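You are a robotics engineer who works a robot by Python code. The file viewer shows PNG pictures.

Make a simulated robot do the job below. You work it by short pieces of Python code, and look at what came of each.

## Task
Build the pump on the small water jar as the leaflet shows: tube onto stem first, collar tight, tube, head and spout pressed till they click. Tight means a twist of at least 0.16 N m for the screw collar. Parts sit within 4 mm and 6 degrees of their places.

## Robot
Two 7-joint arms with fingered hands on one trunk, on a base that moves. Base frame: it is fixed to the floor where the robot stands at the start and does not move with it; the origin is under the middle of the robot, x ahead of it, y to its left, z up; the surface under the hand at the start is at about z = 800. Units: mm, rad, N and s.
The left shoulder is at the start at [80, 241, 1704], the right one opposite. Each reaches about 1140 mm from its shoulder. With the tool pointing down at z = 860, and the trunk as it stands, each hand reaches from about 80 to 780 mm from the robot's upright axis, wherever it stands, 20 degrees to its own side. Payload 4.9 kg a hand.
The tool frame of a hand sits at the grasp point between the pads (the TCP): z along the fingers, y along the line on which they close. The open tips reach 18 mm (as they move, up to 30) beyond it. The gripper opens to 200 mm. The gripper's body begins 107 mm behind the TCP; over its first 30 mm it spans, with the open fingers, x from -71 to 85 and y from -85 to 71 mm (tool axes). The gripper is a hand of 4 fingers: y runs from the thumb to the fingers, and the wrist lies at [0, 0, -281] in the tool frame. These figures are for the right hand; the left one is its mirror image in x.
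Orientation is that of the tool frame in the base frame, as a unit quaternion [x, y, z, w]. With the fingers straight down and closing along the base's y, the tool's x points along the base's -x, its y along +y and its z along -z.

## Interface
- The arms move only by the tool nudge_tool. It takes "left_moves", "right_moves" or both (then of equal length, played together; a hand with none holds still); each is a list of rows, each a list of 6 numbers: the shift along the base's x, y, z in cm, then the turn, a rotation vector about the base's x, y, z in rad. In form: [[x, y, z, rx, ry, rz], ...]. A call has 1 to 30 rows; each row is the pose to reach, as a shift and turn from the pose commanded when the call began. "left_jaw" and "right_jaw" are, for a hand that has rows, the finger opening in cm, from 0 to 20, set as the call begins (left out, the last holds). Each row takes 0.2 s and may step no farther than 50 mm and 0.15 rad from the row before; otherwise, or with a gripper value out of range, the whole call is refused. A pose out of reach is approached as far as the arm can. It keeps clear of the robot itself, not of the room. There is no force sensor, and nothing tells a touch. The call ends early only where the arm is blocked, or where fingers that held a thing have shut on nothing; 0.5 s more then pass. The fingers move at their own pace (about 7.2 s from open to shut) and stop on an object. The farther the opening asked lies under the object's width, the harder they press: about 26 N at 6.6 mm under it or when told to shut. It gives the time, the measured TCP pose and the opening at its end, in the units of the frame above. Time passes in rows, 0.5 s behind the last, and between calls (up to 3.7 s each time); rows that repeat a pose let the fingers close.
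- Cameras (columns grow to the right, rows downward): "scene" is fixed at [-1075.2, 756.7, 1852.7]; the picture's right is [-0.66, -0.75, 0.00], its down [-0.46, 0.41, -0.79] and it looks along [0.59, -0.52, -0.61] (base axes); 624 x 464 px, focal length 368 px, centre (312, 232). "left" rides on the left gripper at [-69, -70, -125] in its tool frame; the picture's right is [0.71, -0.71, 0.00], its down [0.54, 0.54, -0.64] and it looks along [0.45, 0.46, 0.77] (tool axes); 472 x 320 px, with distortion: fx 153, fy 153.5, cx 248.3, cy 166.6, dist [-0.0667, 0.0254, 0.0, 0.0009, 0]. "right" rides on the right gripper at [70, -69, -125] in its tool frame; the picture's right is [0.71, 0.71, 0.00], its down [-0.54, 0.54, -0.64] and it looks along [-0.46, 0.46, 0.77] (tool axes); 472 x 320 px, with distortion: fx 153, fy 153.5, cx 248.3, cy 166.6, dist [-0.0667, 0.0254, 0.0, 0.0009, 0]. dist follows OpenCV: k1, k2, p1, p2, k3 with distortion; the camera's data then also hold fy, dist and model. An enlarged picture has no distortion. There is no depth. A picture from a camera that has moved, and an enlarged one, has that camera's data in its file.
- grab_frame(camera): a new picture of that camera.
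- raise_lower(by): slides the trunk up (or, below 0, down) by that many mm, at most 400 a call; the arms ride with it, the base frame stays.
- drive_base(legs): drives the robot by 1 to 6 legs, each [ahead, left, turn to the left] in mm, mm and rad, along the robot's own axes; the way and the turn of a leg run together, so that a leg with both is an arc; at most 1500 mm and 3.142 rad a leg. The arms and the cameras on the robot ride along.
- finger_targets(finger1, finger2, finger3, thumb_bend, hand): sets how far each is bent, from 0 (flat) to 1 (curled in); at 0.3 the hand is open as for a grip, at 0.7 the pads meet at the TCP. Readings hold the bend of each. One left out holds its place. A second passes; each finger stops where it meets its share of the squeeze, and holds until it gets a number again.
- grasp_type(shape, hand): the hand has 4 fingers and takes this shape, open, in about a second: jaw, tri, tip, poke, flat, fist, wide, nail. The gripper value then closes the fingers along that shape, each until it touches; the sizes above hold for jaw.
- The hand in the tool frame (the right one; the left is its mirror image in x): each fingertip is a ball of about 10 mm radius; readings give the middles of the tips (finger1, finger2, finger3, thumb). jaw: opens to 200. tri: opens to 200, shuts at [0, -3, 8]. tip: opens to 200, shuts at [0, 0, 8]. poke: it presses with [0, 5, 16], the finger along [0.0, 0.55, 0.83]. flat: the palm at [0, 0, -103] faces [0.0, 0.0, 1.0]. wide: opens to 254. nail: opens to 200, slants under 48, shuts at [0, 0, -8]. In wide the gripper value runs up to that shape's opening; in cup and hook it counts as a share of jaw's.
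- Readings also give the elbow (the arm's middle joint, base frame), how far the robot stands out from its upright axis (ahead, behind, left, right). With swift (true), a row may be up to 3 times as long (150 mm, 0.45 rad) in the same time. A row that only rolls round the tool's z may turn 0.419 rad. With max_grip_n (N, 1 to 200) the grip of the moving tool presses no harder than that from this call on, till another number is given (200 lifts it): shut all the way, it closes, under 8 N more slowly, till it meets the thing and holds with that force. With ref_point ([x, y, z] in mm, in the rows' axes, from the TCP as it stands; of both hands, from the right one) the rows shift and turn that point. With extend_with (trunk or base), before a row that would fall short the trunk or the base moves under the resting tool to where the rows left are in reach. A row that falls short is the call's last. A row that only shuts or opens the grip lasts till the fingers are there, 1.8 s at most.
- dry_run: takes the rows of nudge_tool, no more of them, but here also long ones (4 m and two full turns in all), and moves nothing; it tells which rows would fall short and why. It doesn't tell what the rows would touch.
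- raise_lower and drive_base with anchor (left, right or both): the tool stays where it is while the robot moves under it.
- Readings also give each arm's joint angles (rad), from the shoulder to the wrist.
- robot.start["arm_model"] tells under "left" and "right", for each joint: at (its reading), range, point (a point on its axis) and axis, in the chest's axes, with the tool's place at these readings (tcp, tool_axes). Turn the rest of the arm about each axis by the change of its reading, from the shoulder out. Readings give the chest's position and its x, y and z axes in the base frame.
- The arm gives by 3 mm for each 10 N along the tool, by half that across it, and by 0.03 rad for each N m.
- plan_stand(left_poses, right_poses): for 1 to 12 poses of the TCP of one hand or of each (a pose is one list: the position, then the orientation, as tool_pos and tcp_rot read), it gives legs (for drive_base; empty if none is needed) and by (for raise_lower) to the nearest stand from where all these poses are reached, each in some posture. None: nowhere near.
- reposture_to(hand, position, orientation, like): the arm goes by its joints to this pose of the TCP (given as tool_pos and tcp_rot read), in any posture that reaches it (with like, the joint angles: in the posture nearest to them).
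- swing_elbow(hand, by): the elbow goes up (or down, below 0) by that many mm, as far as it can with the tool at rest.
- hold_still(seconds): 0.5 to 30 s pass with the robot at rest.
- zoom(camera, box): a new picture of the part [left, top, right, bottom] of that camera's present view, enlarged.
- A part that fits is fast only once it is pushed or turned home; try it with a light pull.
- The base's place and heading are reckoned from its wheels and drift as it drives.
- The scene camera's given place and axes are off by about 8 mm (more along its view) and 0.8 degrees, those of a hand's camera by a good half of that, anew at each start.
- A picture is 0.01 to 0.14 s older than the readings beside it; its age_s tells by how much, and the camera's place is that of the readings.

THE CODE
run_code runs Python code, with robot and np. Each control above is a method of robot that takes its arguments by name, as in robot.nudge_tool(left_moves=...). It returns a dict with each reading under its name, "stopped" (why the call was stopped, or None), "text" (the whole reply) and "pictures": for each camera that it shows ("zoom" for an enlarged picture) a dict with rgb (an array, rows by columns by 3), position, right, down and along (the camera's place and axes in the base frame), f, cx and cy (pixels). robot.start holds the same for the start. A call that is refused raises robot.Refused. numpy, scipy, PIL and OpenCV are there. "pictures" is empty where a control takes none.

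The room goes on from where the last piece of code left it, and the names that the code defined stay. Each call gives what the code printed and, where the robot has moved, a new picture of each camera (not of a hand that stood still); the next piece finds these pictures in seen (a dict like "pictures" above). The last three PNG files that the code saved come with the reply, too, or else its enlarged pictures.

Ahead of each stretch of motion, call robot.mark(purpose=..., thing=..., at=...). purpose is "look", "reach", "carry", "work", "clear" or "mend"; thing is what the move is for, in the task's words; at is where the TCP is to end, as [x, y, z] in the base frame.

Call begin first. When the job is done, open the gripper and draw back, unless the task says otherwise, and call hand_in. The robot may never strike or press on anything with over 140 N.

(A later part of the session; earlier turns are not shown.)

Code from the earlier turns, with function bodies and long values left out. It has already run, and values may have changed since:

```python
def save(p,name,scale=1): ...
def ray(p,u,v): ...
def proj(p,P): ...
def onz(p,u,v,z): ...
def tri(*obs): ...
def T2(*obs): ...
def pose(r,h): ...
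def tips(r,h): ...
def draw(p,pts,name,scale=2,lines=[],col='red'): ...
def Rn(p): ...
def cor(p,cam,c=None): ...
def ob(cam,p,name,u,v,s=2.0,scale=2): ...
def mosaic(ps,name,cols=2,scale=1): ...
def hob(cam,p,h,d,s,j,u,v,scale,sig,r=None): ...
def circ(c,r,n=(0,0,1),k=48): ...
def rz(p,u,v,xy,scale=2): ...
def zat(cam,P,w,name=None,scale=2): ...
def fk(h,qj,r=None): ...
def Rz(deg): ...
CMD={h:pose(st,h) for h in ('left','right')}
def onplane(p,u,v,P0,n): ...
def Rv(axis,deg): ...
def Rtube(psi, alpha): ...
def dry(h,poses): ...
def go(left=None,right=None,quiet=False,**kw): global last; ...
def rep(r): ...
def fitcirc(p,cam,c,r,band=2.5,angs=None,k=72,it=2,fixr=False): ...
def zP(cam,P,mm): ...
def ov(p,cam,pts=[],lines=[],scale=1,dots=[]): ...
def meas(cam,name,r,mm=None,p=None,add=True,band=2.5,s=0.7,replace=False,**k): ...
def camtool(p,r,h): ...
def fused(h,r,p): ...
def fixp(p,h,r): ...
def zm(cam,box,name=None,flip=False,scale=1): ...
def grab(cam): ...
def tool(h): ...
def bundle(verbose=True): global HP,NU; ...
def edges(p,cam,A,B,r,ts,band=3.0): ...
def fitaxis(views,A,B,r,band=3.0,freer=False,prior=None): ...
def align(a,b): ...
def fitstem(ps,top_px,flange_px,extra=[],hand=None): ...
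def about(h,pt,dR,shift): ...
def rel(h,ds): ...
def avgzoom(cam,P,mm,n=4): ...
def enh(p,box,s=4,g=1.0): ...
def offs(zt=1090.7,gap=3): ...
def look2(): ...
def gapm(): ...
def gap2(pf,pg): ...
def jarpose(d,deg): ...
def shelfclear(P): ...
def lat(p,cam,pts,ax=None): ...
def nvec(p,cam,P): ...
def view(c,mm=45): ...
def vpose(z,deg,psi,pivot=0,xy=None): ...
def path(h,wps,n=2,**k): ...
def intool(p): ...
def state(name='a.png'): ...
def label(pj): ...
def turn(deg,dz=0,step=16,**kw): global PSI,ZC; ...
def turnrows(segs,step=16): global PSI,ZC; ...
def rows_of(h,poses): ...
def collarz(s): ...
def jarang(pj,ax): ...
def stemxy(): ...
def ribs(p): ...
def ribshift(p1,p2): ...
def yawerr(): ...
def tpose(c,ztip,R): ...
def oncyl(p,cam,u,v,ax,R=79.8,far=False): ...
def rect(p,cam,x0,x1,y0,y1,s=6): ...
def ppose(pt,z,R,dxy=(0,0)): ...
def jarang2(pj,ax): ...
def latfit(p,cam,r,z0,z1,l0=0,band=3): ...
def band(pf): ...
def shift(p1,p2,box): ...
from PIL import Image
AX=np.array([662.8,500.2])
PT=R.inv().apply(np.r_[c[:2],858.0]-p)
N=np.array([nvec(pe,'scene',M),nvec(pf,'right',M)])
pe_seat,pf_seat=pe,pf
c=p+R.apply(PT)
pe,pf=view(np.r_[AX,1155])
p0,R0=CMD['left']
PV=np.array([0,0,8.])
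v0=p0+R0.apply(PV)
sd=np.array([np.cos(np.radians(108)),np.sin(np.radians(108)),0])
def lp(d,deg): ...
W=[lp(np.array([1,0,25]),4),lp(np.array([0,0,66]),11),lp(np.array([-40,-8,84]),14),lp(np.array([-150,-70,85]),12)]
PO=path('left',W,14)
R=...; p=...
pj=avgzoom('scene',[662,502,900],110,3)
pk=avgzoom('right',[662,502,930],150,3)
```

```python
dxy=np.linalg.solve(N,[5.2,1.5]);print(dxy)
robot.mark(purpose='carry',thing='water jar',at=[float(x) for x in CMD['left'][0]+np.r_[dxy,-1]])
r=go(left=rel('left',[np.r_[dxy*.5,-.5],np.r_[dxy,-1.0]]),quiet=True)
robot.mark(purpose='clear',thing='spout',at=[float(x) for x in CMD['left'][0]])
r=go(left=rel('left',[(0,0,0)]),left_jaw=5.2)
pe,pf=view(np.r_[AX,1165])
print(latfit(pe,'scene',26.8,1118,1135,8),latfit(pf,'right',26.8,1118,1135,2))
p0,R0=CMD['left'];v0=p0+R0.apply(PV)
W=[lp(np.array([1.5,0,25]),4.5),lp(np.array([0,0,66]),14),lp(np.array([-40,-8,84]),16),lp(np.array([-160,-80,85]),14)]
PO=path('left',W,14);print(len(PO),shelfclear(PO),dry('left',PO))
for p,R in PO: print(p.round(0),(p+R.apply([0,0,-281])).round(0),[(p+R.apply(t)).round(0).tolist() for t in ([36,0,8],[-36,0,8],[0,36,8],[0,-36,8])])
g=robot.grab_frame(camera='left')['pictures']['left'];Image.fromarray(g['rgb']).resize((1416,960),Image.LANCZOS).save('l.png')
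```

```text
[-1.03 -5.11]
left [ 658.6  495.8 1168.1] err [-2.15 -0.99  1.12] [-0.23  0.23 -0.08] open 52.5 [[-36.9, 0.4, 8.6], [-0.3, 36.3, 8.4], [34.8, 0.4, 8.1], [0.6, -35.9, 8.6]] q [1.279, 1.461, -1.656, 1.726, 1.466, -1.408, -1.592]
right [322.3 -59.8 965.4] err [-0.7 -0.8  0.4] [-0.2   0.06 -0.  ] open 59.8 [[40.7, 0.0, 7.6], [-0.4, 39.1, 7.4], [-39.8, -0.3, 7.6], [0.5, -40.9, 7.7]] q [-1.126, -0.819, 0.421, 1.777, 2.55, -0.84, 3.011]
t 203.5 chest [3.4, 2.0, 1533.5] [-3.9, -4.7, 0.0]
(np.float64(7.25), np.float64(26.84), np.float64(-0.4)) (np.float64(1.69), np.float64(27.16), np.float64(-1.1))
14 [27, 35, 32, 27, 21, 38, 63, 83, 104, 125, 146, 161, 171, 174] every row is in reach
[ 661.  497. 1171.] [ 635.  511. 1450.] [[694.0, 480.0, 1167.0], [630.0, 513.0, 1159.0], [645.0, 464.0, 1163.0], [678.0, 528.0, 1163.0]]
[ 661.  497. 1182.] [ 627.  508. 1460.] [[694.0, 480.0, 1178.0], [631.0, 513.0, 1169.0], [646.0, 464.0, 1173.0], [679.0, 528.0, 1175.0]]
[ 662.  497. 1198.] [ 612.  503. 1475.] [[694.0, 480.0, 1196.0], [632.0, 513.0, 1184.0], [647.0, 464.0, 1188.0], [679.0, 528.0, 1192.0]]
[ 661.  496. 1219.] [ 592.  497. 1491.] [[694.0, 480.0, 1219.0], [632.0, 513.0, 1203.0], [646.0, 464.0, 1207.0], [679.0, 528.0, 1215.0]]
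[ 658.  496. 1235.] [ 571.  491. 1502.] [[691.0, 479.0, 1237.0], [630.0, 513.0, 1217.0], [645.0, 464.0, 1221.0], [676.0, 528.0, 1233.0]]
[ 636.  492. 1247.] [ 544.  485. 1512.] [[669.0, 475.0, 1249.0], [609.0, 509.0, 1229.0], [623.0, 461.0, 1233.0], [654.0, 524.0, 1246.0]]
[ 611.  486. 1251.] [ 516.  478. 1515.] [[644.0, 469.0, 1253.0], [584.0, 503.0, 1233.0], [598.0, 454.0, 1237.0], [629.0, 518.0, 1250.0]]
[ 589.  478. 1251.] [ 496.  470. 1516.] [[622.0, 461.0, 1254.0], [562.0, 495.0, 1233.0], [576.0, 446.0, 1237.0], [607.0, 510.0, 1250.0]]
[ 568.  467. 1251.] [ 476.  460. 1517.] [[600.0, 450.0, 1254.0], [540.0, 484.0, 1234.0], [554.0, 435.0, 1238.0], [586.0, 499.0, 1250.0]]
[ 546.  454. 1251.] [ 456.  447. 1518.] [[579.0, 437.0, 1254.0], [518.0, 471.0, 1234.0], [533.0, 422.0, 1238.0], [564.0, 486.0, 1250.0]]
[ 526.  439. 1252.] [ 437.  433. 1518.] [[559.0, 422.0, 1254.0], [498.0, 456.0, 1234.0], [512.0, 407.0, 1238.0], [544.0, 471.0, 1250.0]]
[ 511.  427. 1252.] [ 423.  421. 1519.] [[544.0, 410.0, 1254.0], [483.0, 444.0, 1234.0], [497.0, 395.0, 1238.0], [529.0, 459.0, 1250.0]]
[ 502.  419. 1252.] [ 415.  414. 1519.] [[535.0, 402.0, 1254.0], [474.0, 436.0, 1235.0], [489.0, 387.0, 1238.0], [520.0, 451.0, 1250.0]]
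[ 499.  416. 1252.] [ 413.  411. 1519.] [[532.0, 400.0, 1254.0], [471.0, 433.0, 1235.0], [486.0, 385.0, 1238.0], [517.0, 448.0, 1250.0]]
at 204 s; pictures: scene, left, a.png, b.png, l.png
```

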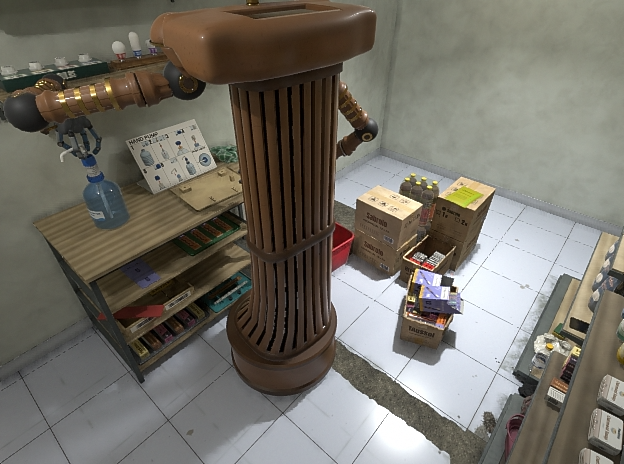

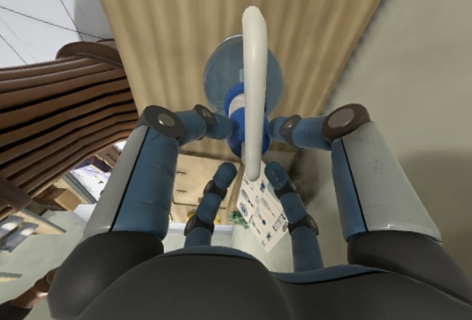

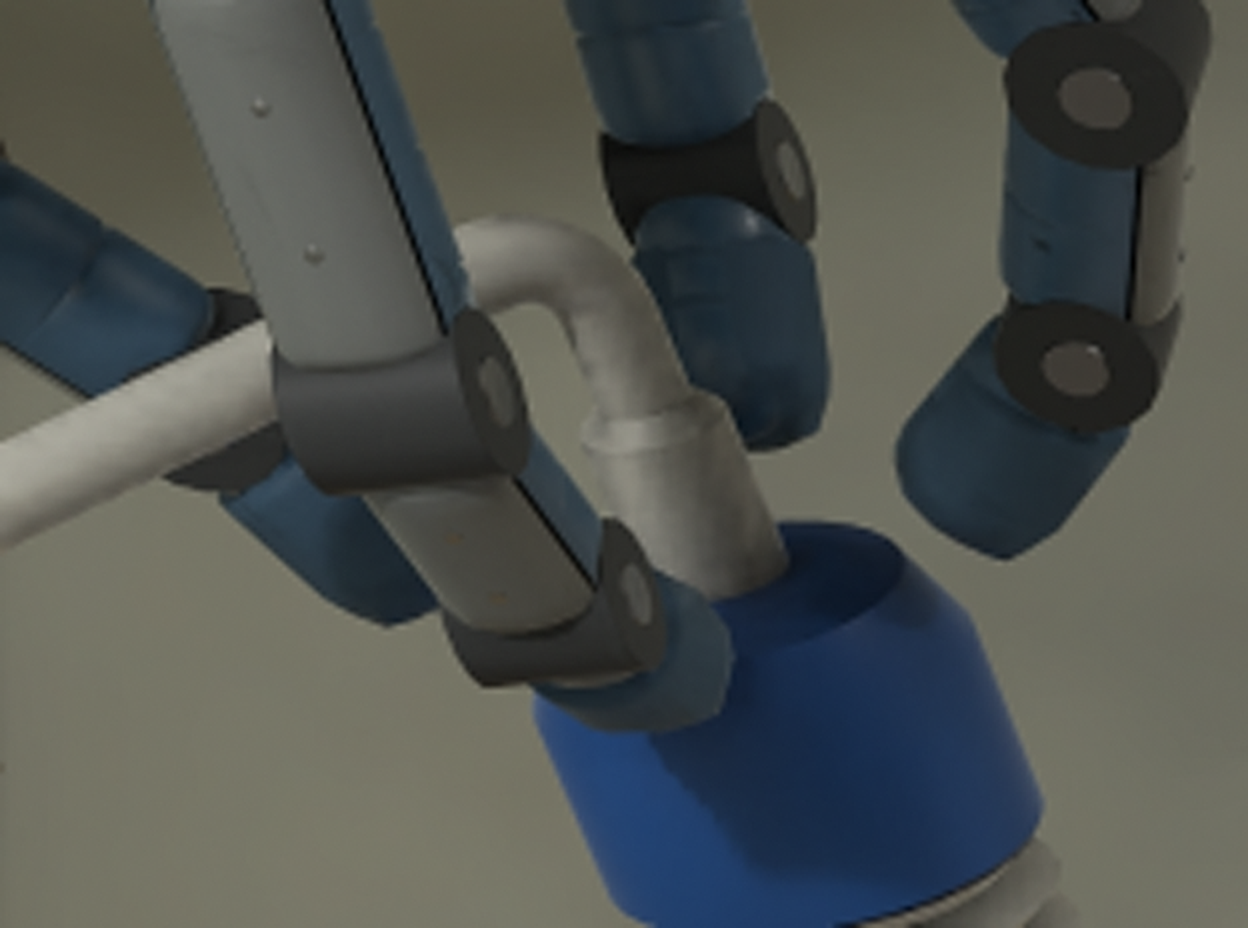

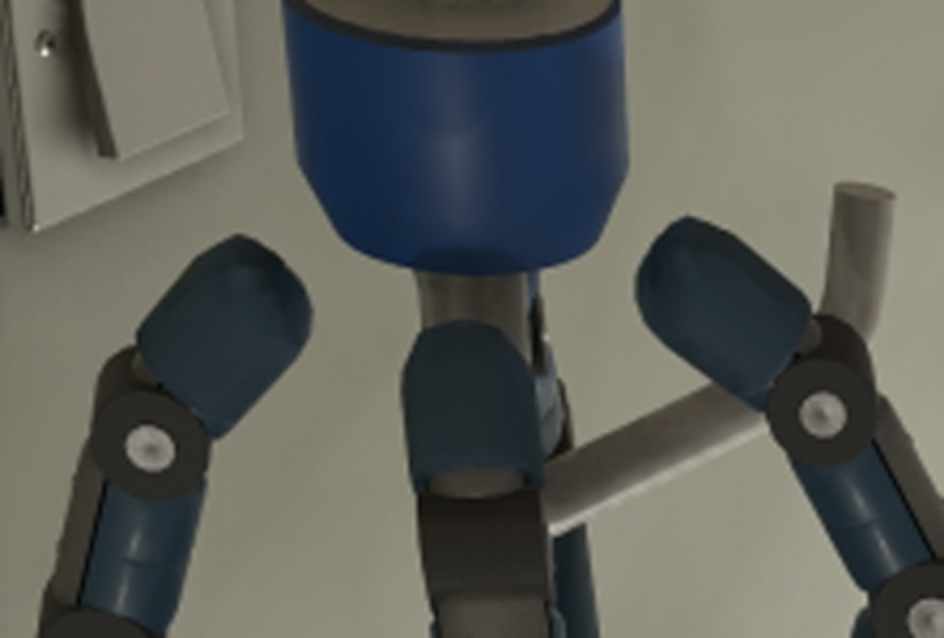

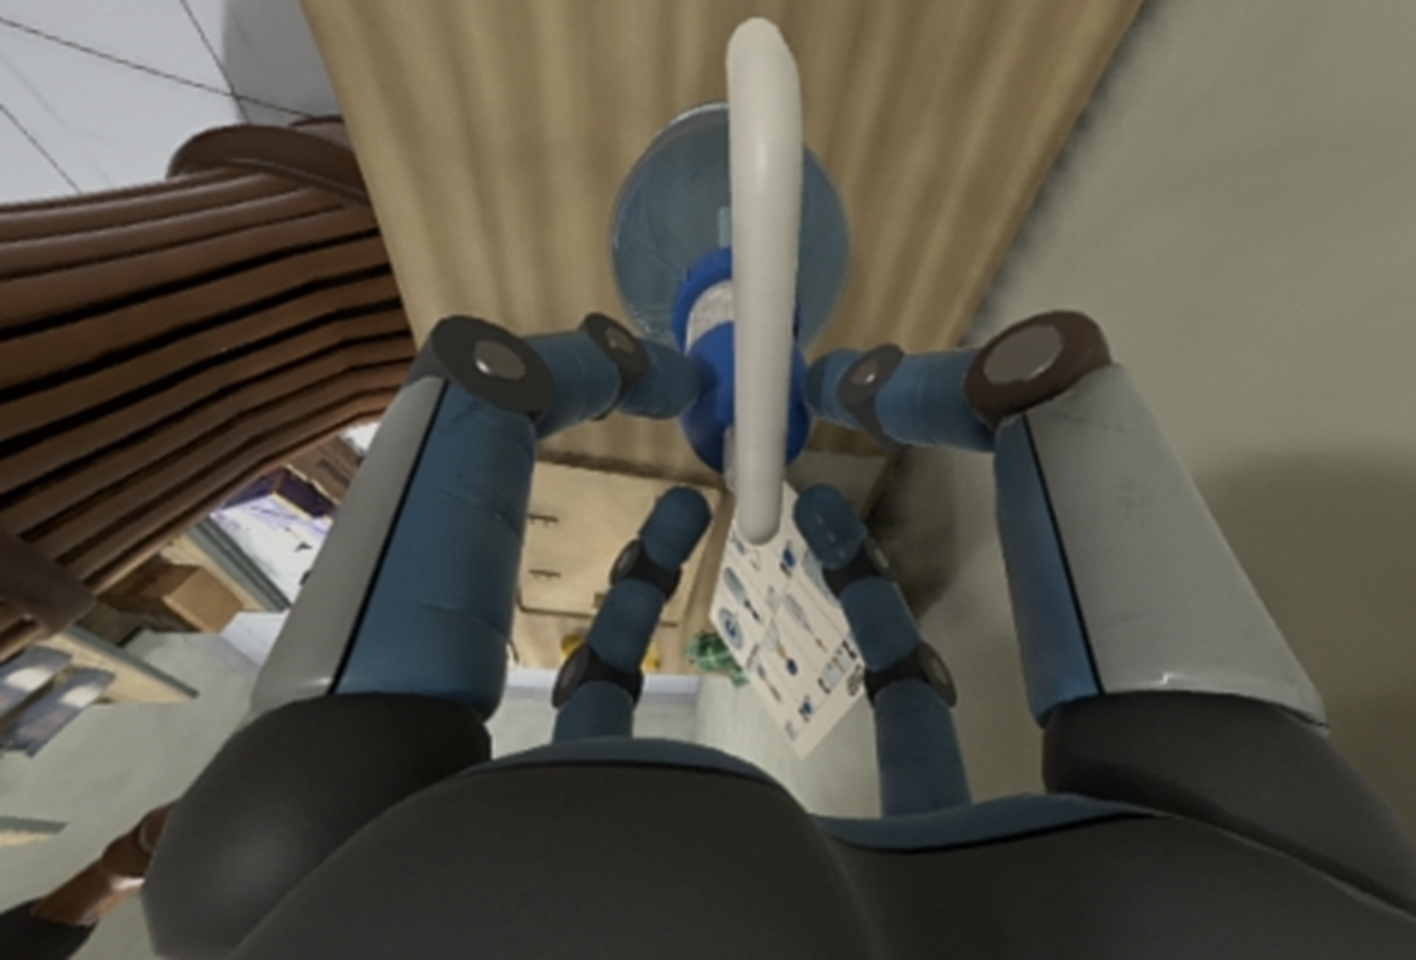

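```python
robot.mark(purpose='clear',thing='spout',at=[float(x) for x in PO[-1][0]])
r=go(left=PO)
pe3=avgzoom('scene',[648,540,1160],85,3);pf3=avgzoom('right',[648,540,1160],90,3);save(pe3,'a.png',2);save(pf3,'b.png',2)
pa=avgzoom('scene',[660,510,1000],260,3);save(pa,'c.png',2)
```

```text
left [ 498.2  415.  1253. ] err [-0.73 -1.2   1.37] [-0.25  0.05 -0.1 ] open 52.5 [[-35.4, 0.2, 8.3], [-0.3, 36.3, 8.4], [34.8, 0.4, 8.1], [0.6, -35.9, 8.6]] q [1.611, 1.524, -1.588, 2.45, 1.283, -1.4, -1.199]
right [322.4 -59.8 965.3] err [-0.6 -0.8  0.3] [-0.2   0.06 -0.  ] open 59.8 [[40.7, 0.0, 7.6], [-0.4, 39.1, 7.4], [-39.8, -0.3, 7.6], [0.5, -40.9, 7.7]] q [-1.127, -0.817, 0.422, 1.777, 2.55, -0.838, 3.012]
t 206.8 chest [2.1, 0.1, 1533.7] [-3.9, -4.7, 0.0]
at 207 s; pictures: scene, left, a.png, b.png, c.png
```

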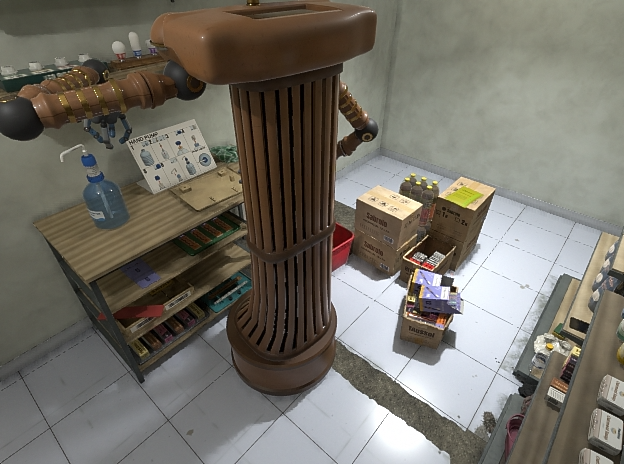

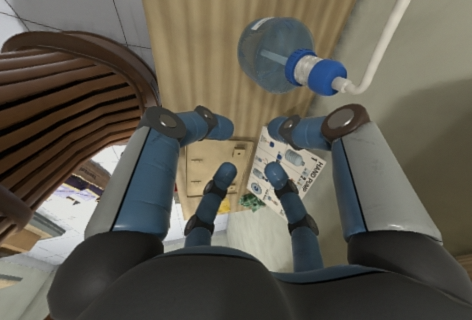

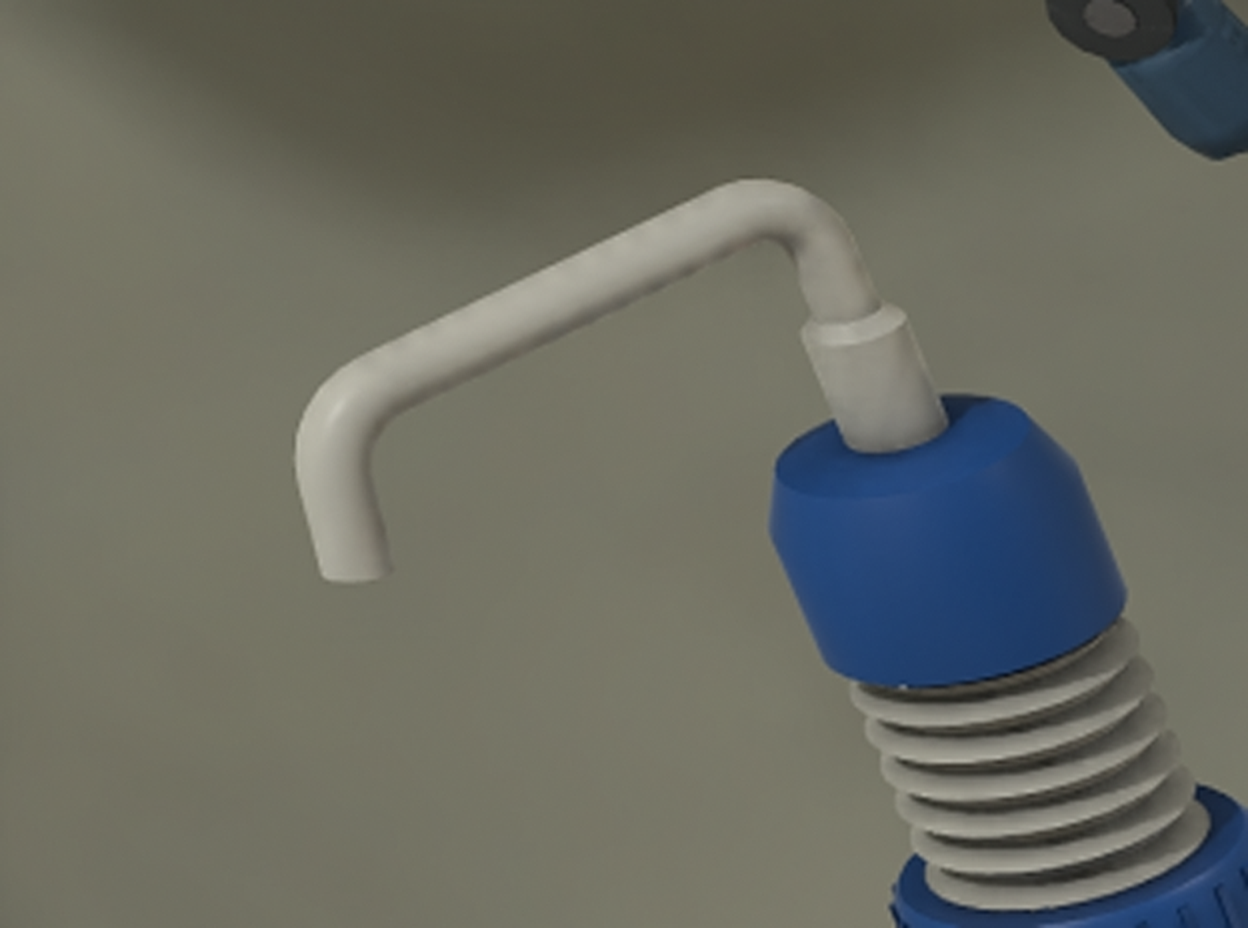

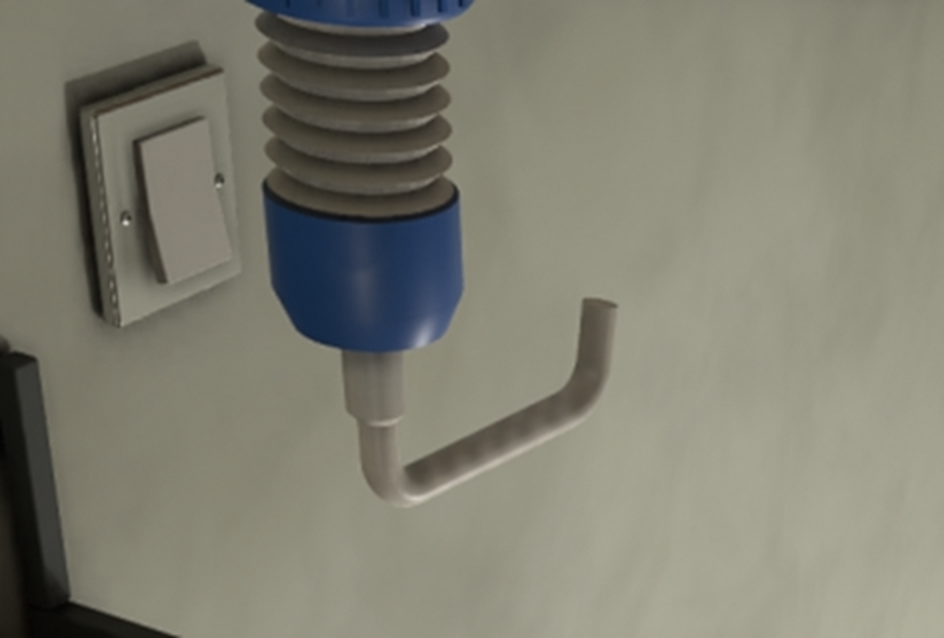

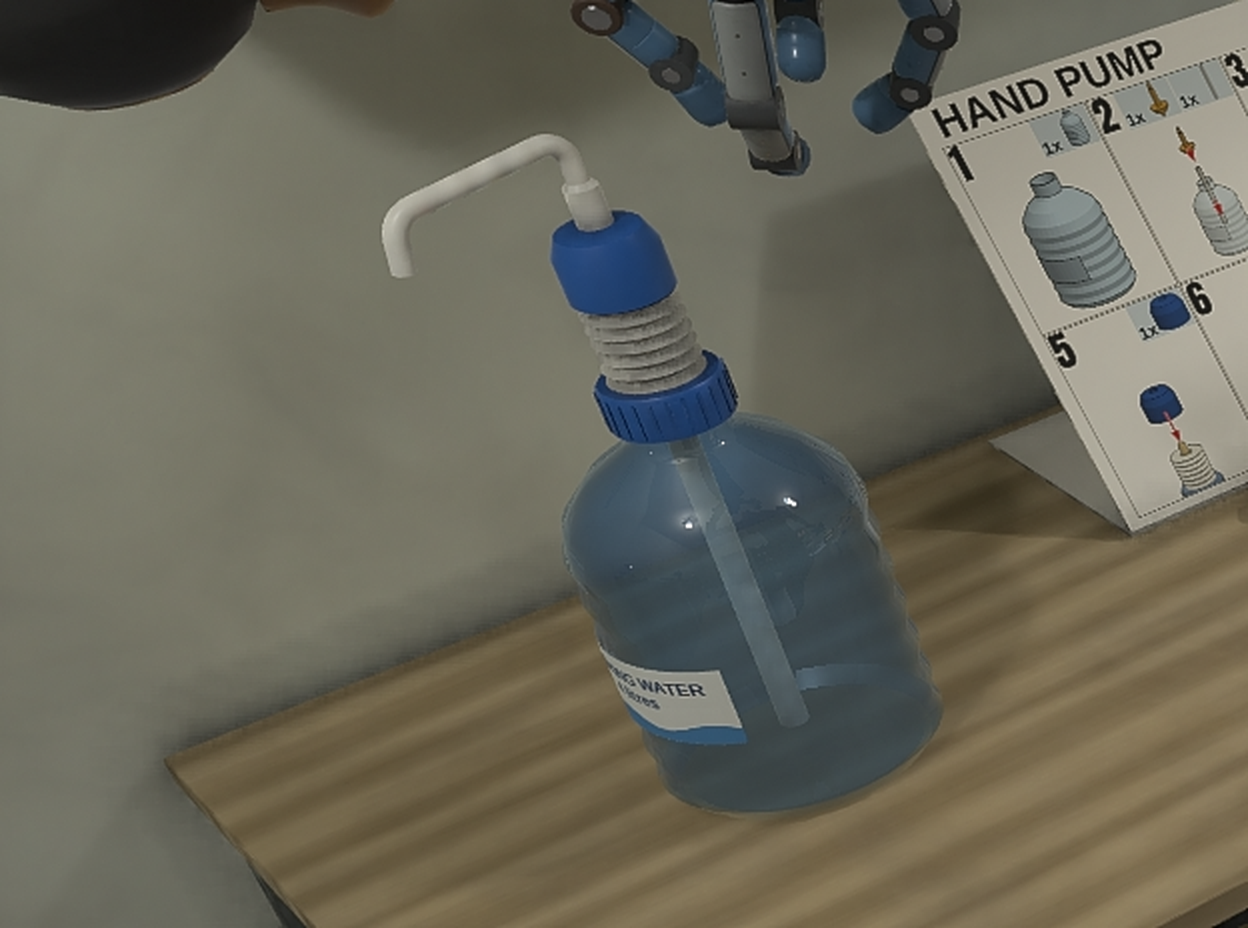

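```python
qe,qf=cor(pe3,'scene'),cor(pf3,'right')
NZ,e=tri((qe,357/2,574/2),(qf,600/2,303/2));ST,e2=tri((qe,855/2,326/2),(qf,375/2,414/2));d=NZ-ST
print(NZ,e,ST,e2,'spout az',np.degrees(np.arctan2(d[1],d[0])))
pj=avgzoom('scene',[662,498,900],110,3);print('label centre',jarang2(pj,ST[:2])-44.5)
pc=avgzoom('scene',[661,496,1070],65,3);pd=avgzoom('right',[661,496,1070],70,3)
print('sleeve',latfit(pe3,'scene',9.2,1156,1168,7),latfit(pf3,'right',9.2,1157,1168,2))
print('head',latfit(pe3,'scene',26.8,1112,1135,7),latfit(pf3,'right',26.8,1112,1135,2))
print('collar',latfit(pc,'scene',34,1030,1048,7),latfit(pd,'right',34,1030,1048,2))
print('tube',latfit(pj,'scene',8,840,930,7))
save(zm('scene',[120,110,230,195]),'a.png',2)
g=robot.grab_frame(camera='scene')['pictures']['scene']['rgb'];s0=robot.start['pictures']['scene']['rgb']
Image.fromarray(np.hstack([s0,g])).save('b.png')
save(avgzoom('left',[655,510,1090],130,2),'c.png',2)
```

```text
[ 629.99  591.26 1162.75] [0.4, 0.4] [ 659.81  494.99 1171.86] [1.0, 1.0] spout az 107.2072072411938
label centre 107.19999999999999
sleeve (np.float64(7.23), np.float64(9.06), np.float64(1.1)) (np.float64(1.76), np.float64(8.57), np.float64(0.6))
head (np.float64(7.46), np.float64(26.82), np.float64(-0.3)) (np.float64(1.91), np.float64(27.09), np.float64(-1.0))
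collar (np.float64(8.36), np.float64(33.58), np.float64(-0.5)) (np.float64(1.41), np.float64(33.87), np.float64(0.4))
tube (np.float64(7.22), np.float64(8.13), np.float64(0.0))
at 207 s; pictures: a.png, b.png, c.png
```

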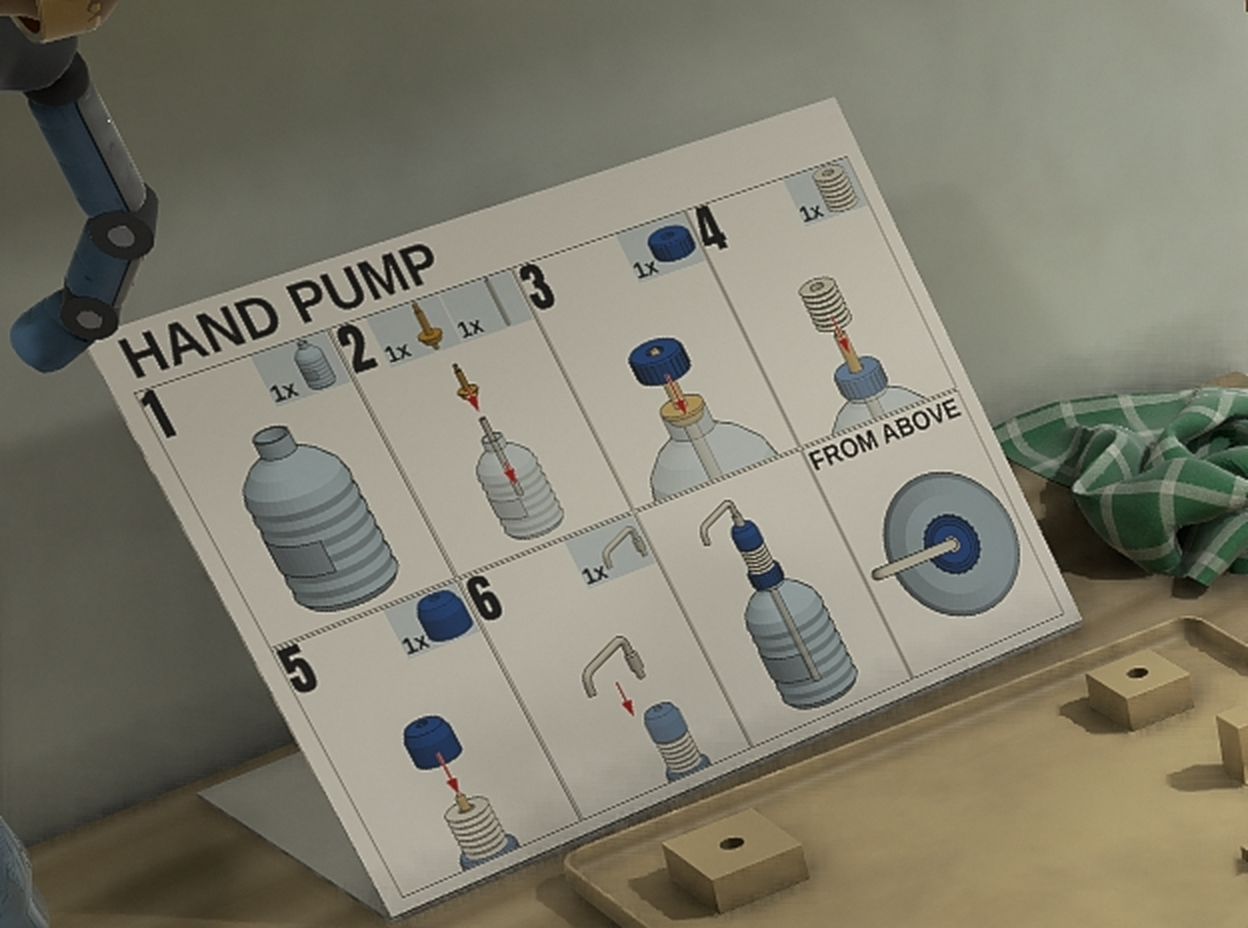

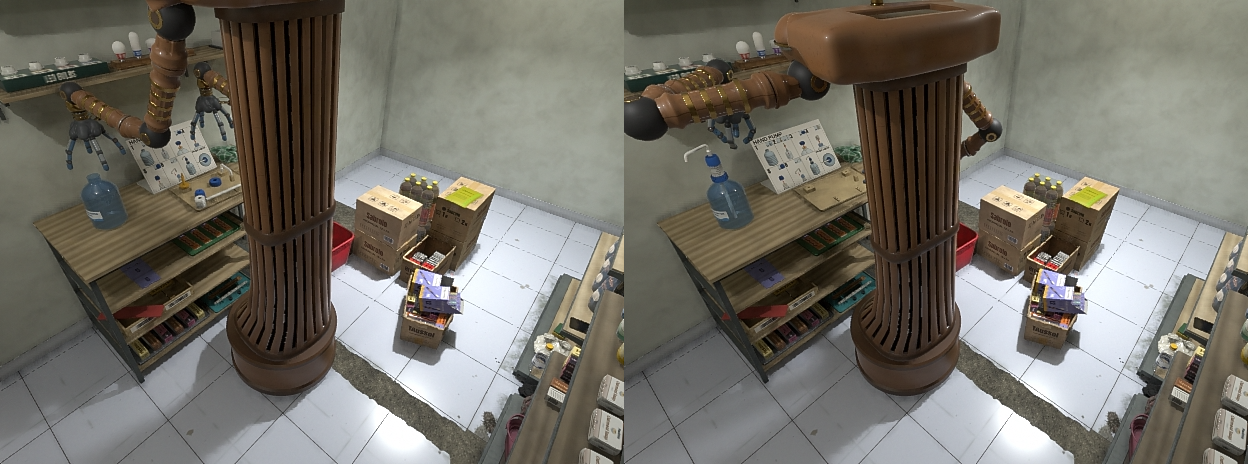

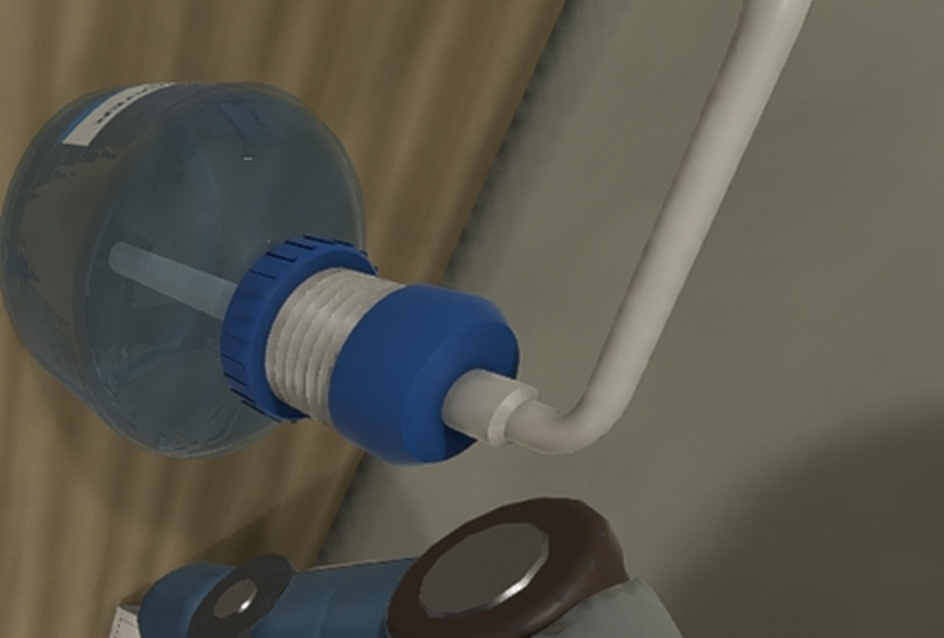

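Request:
hand_in()

```text
Handed in.
```

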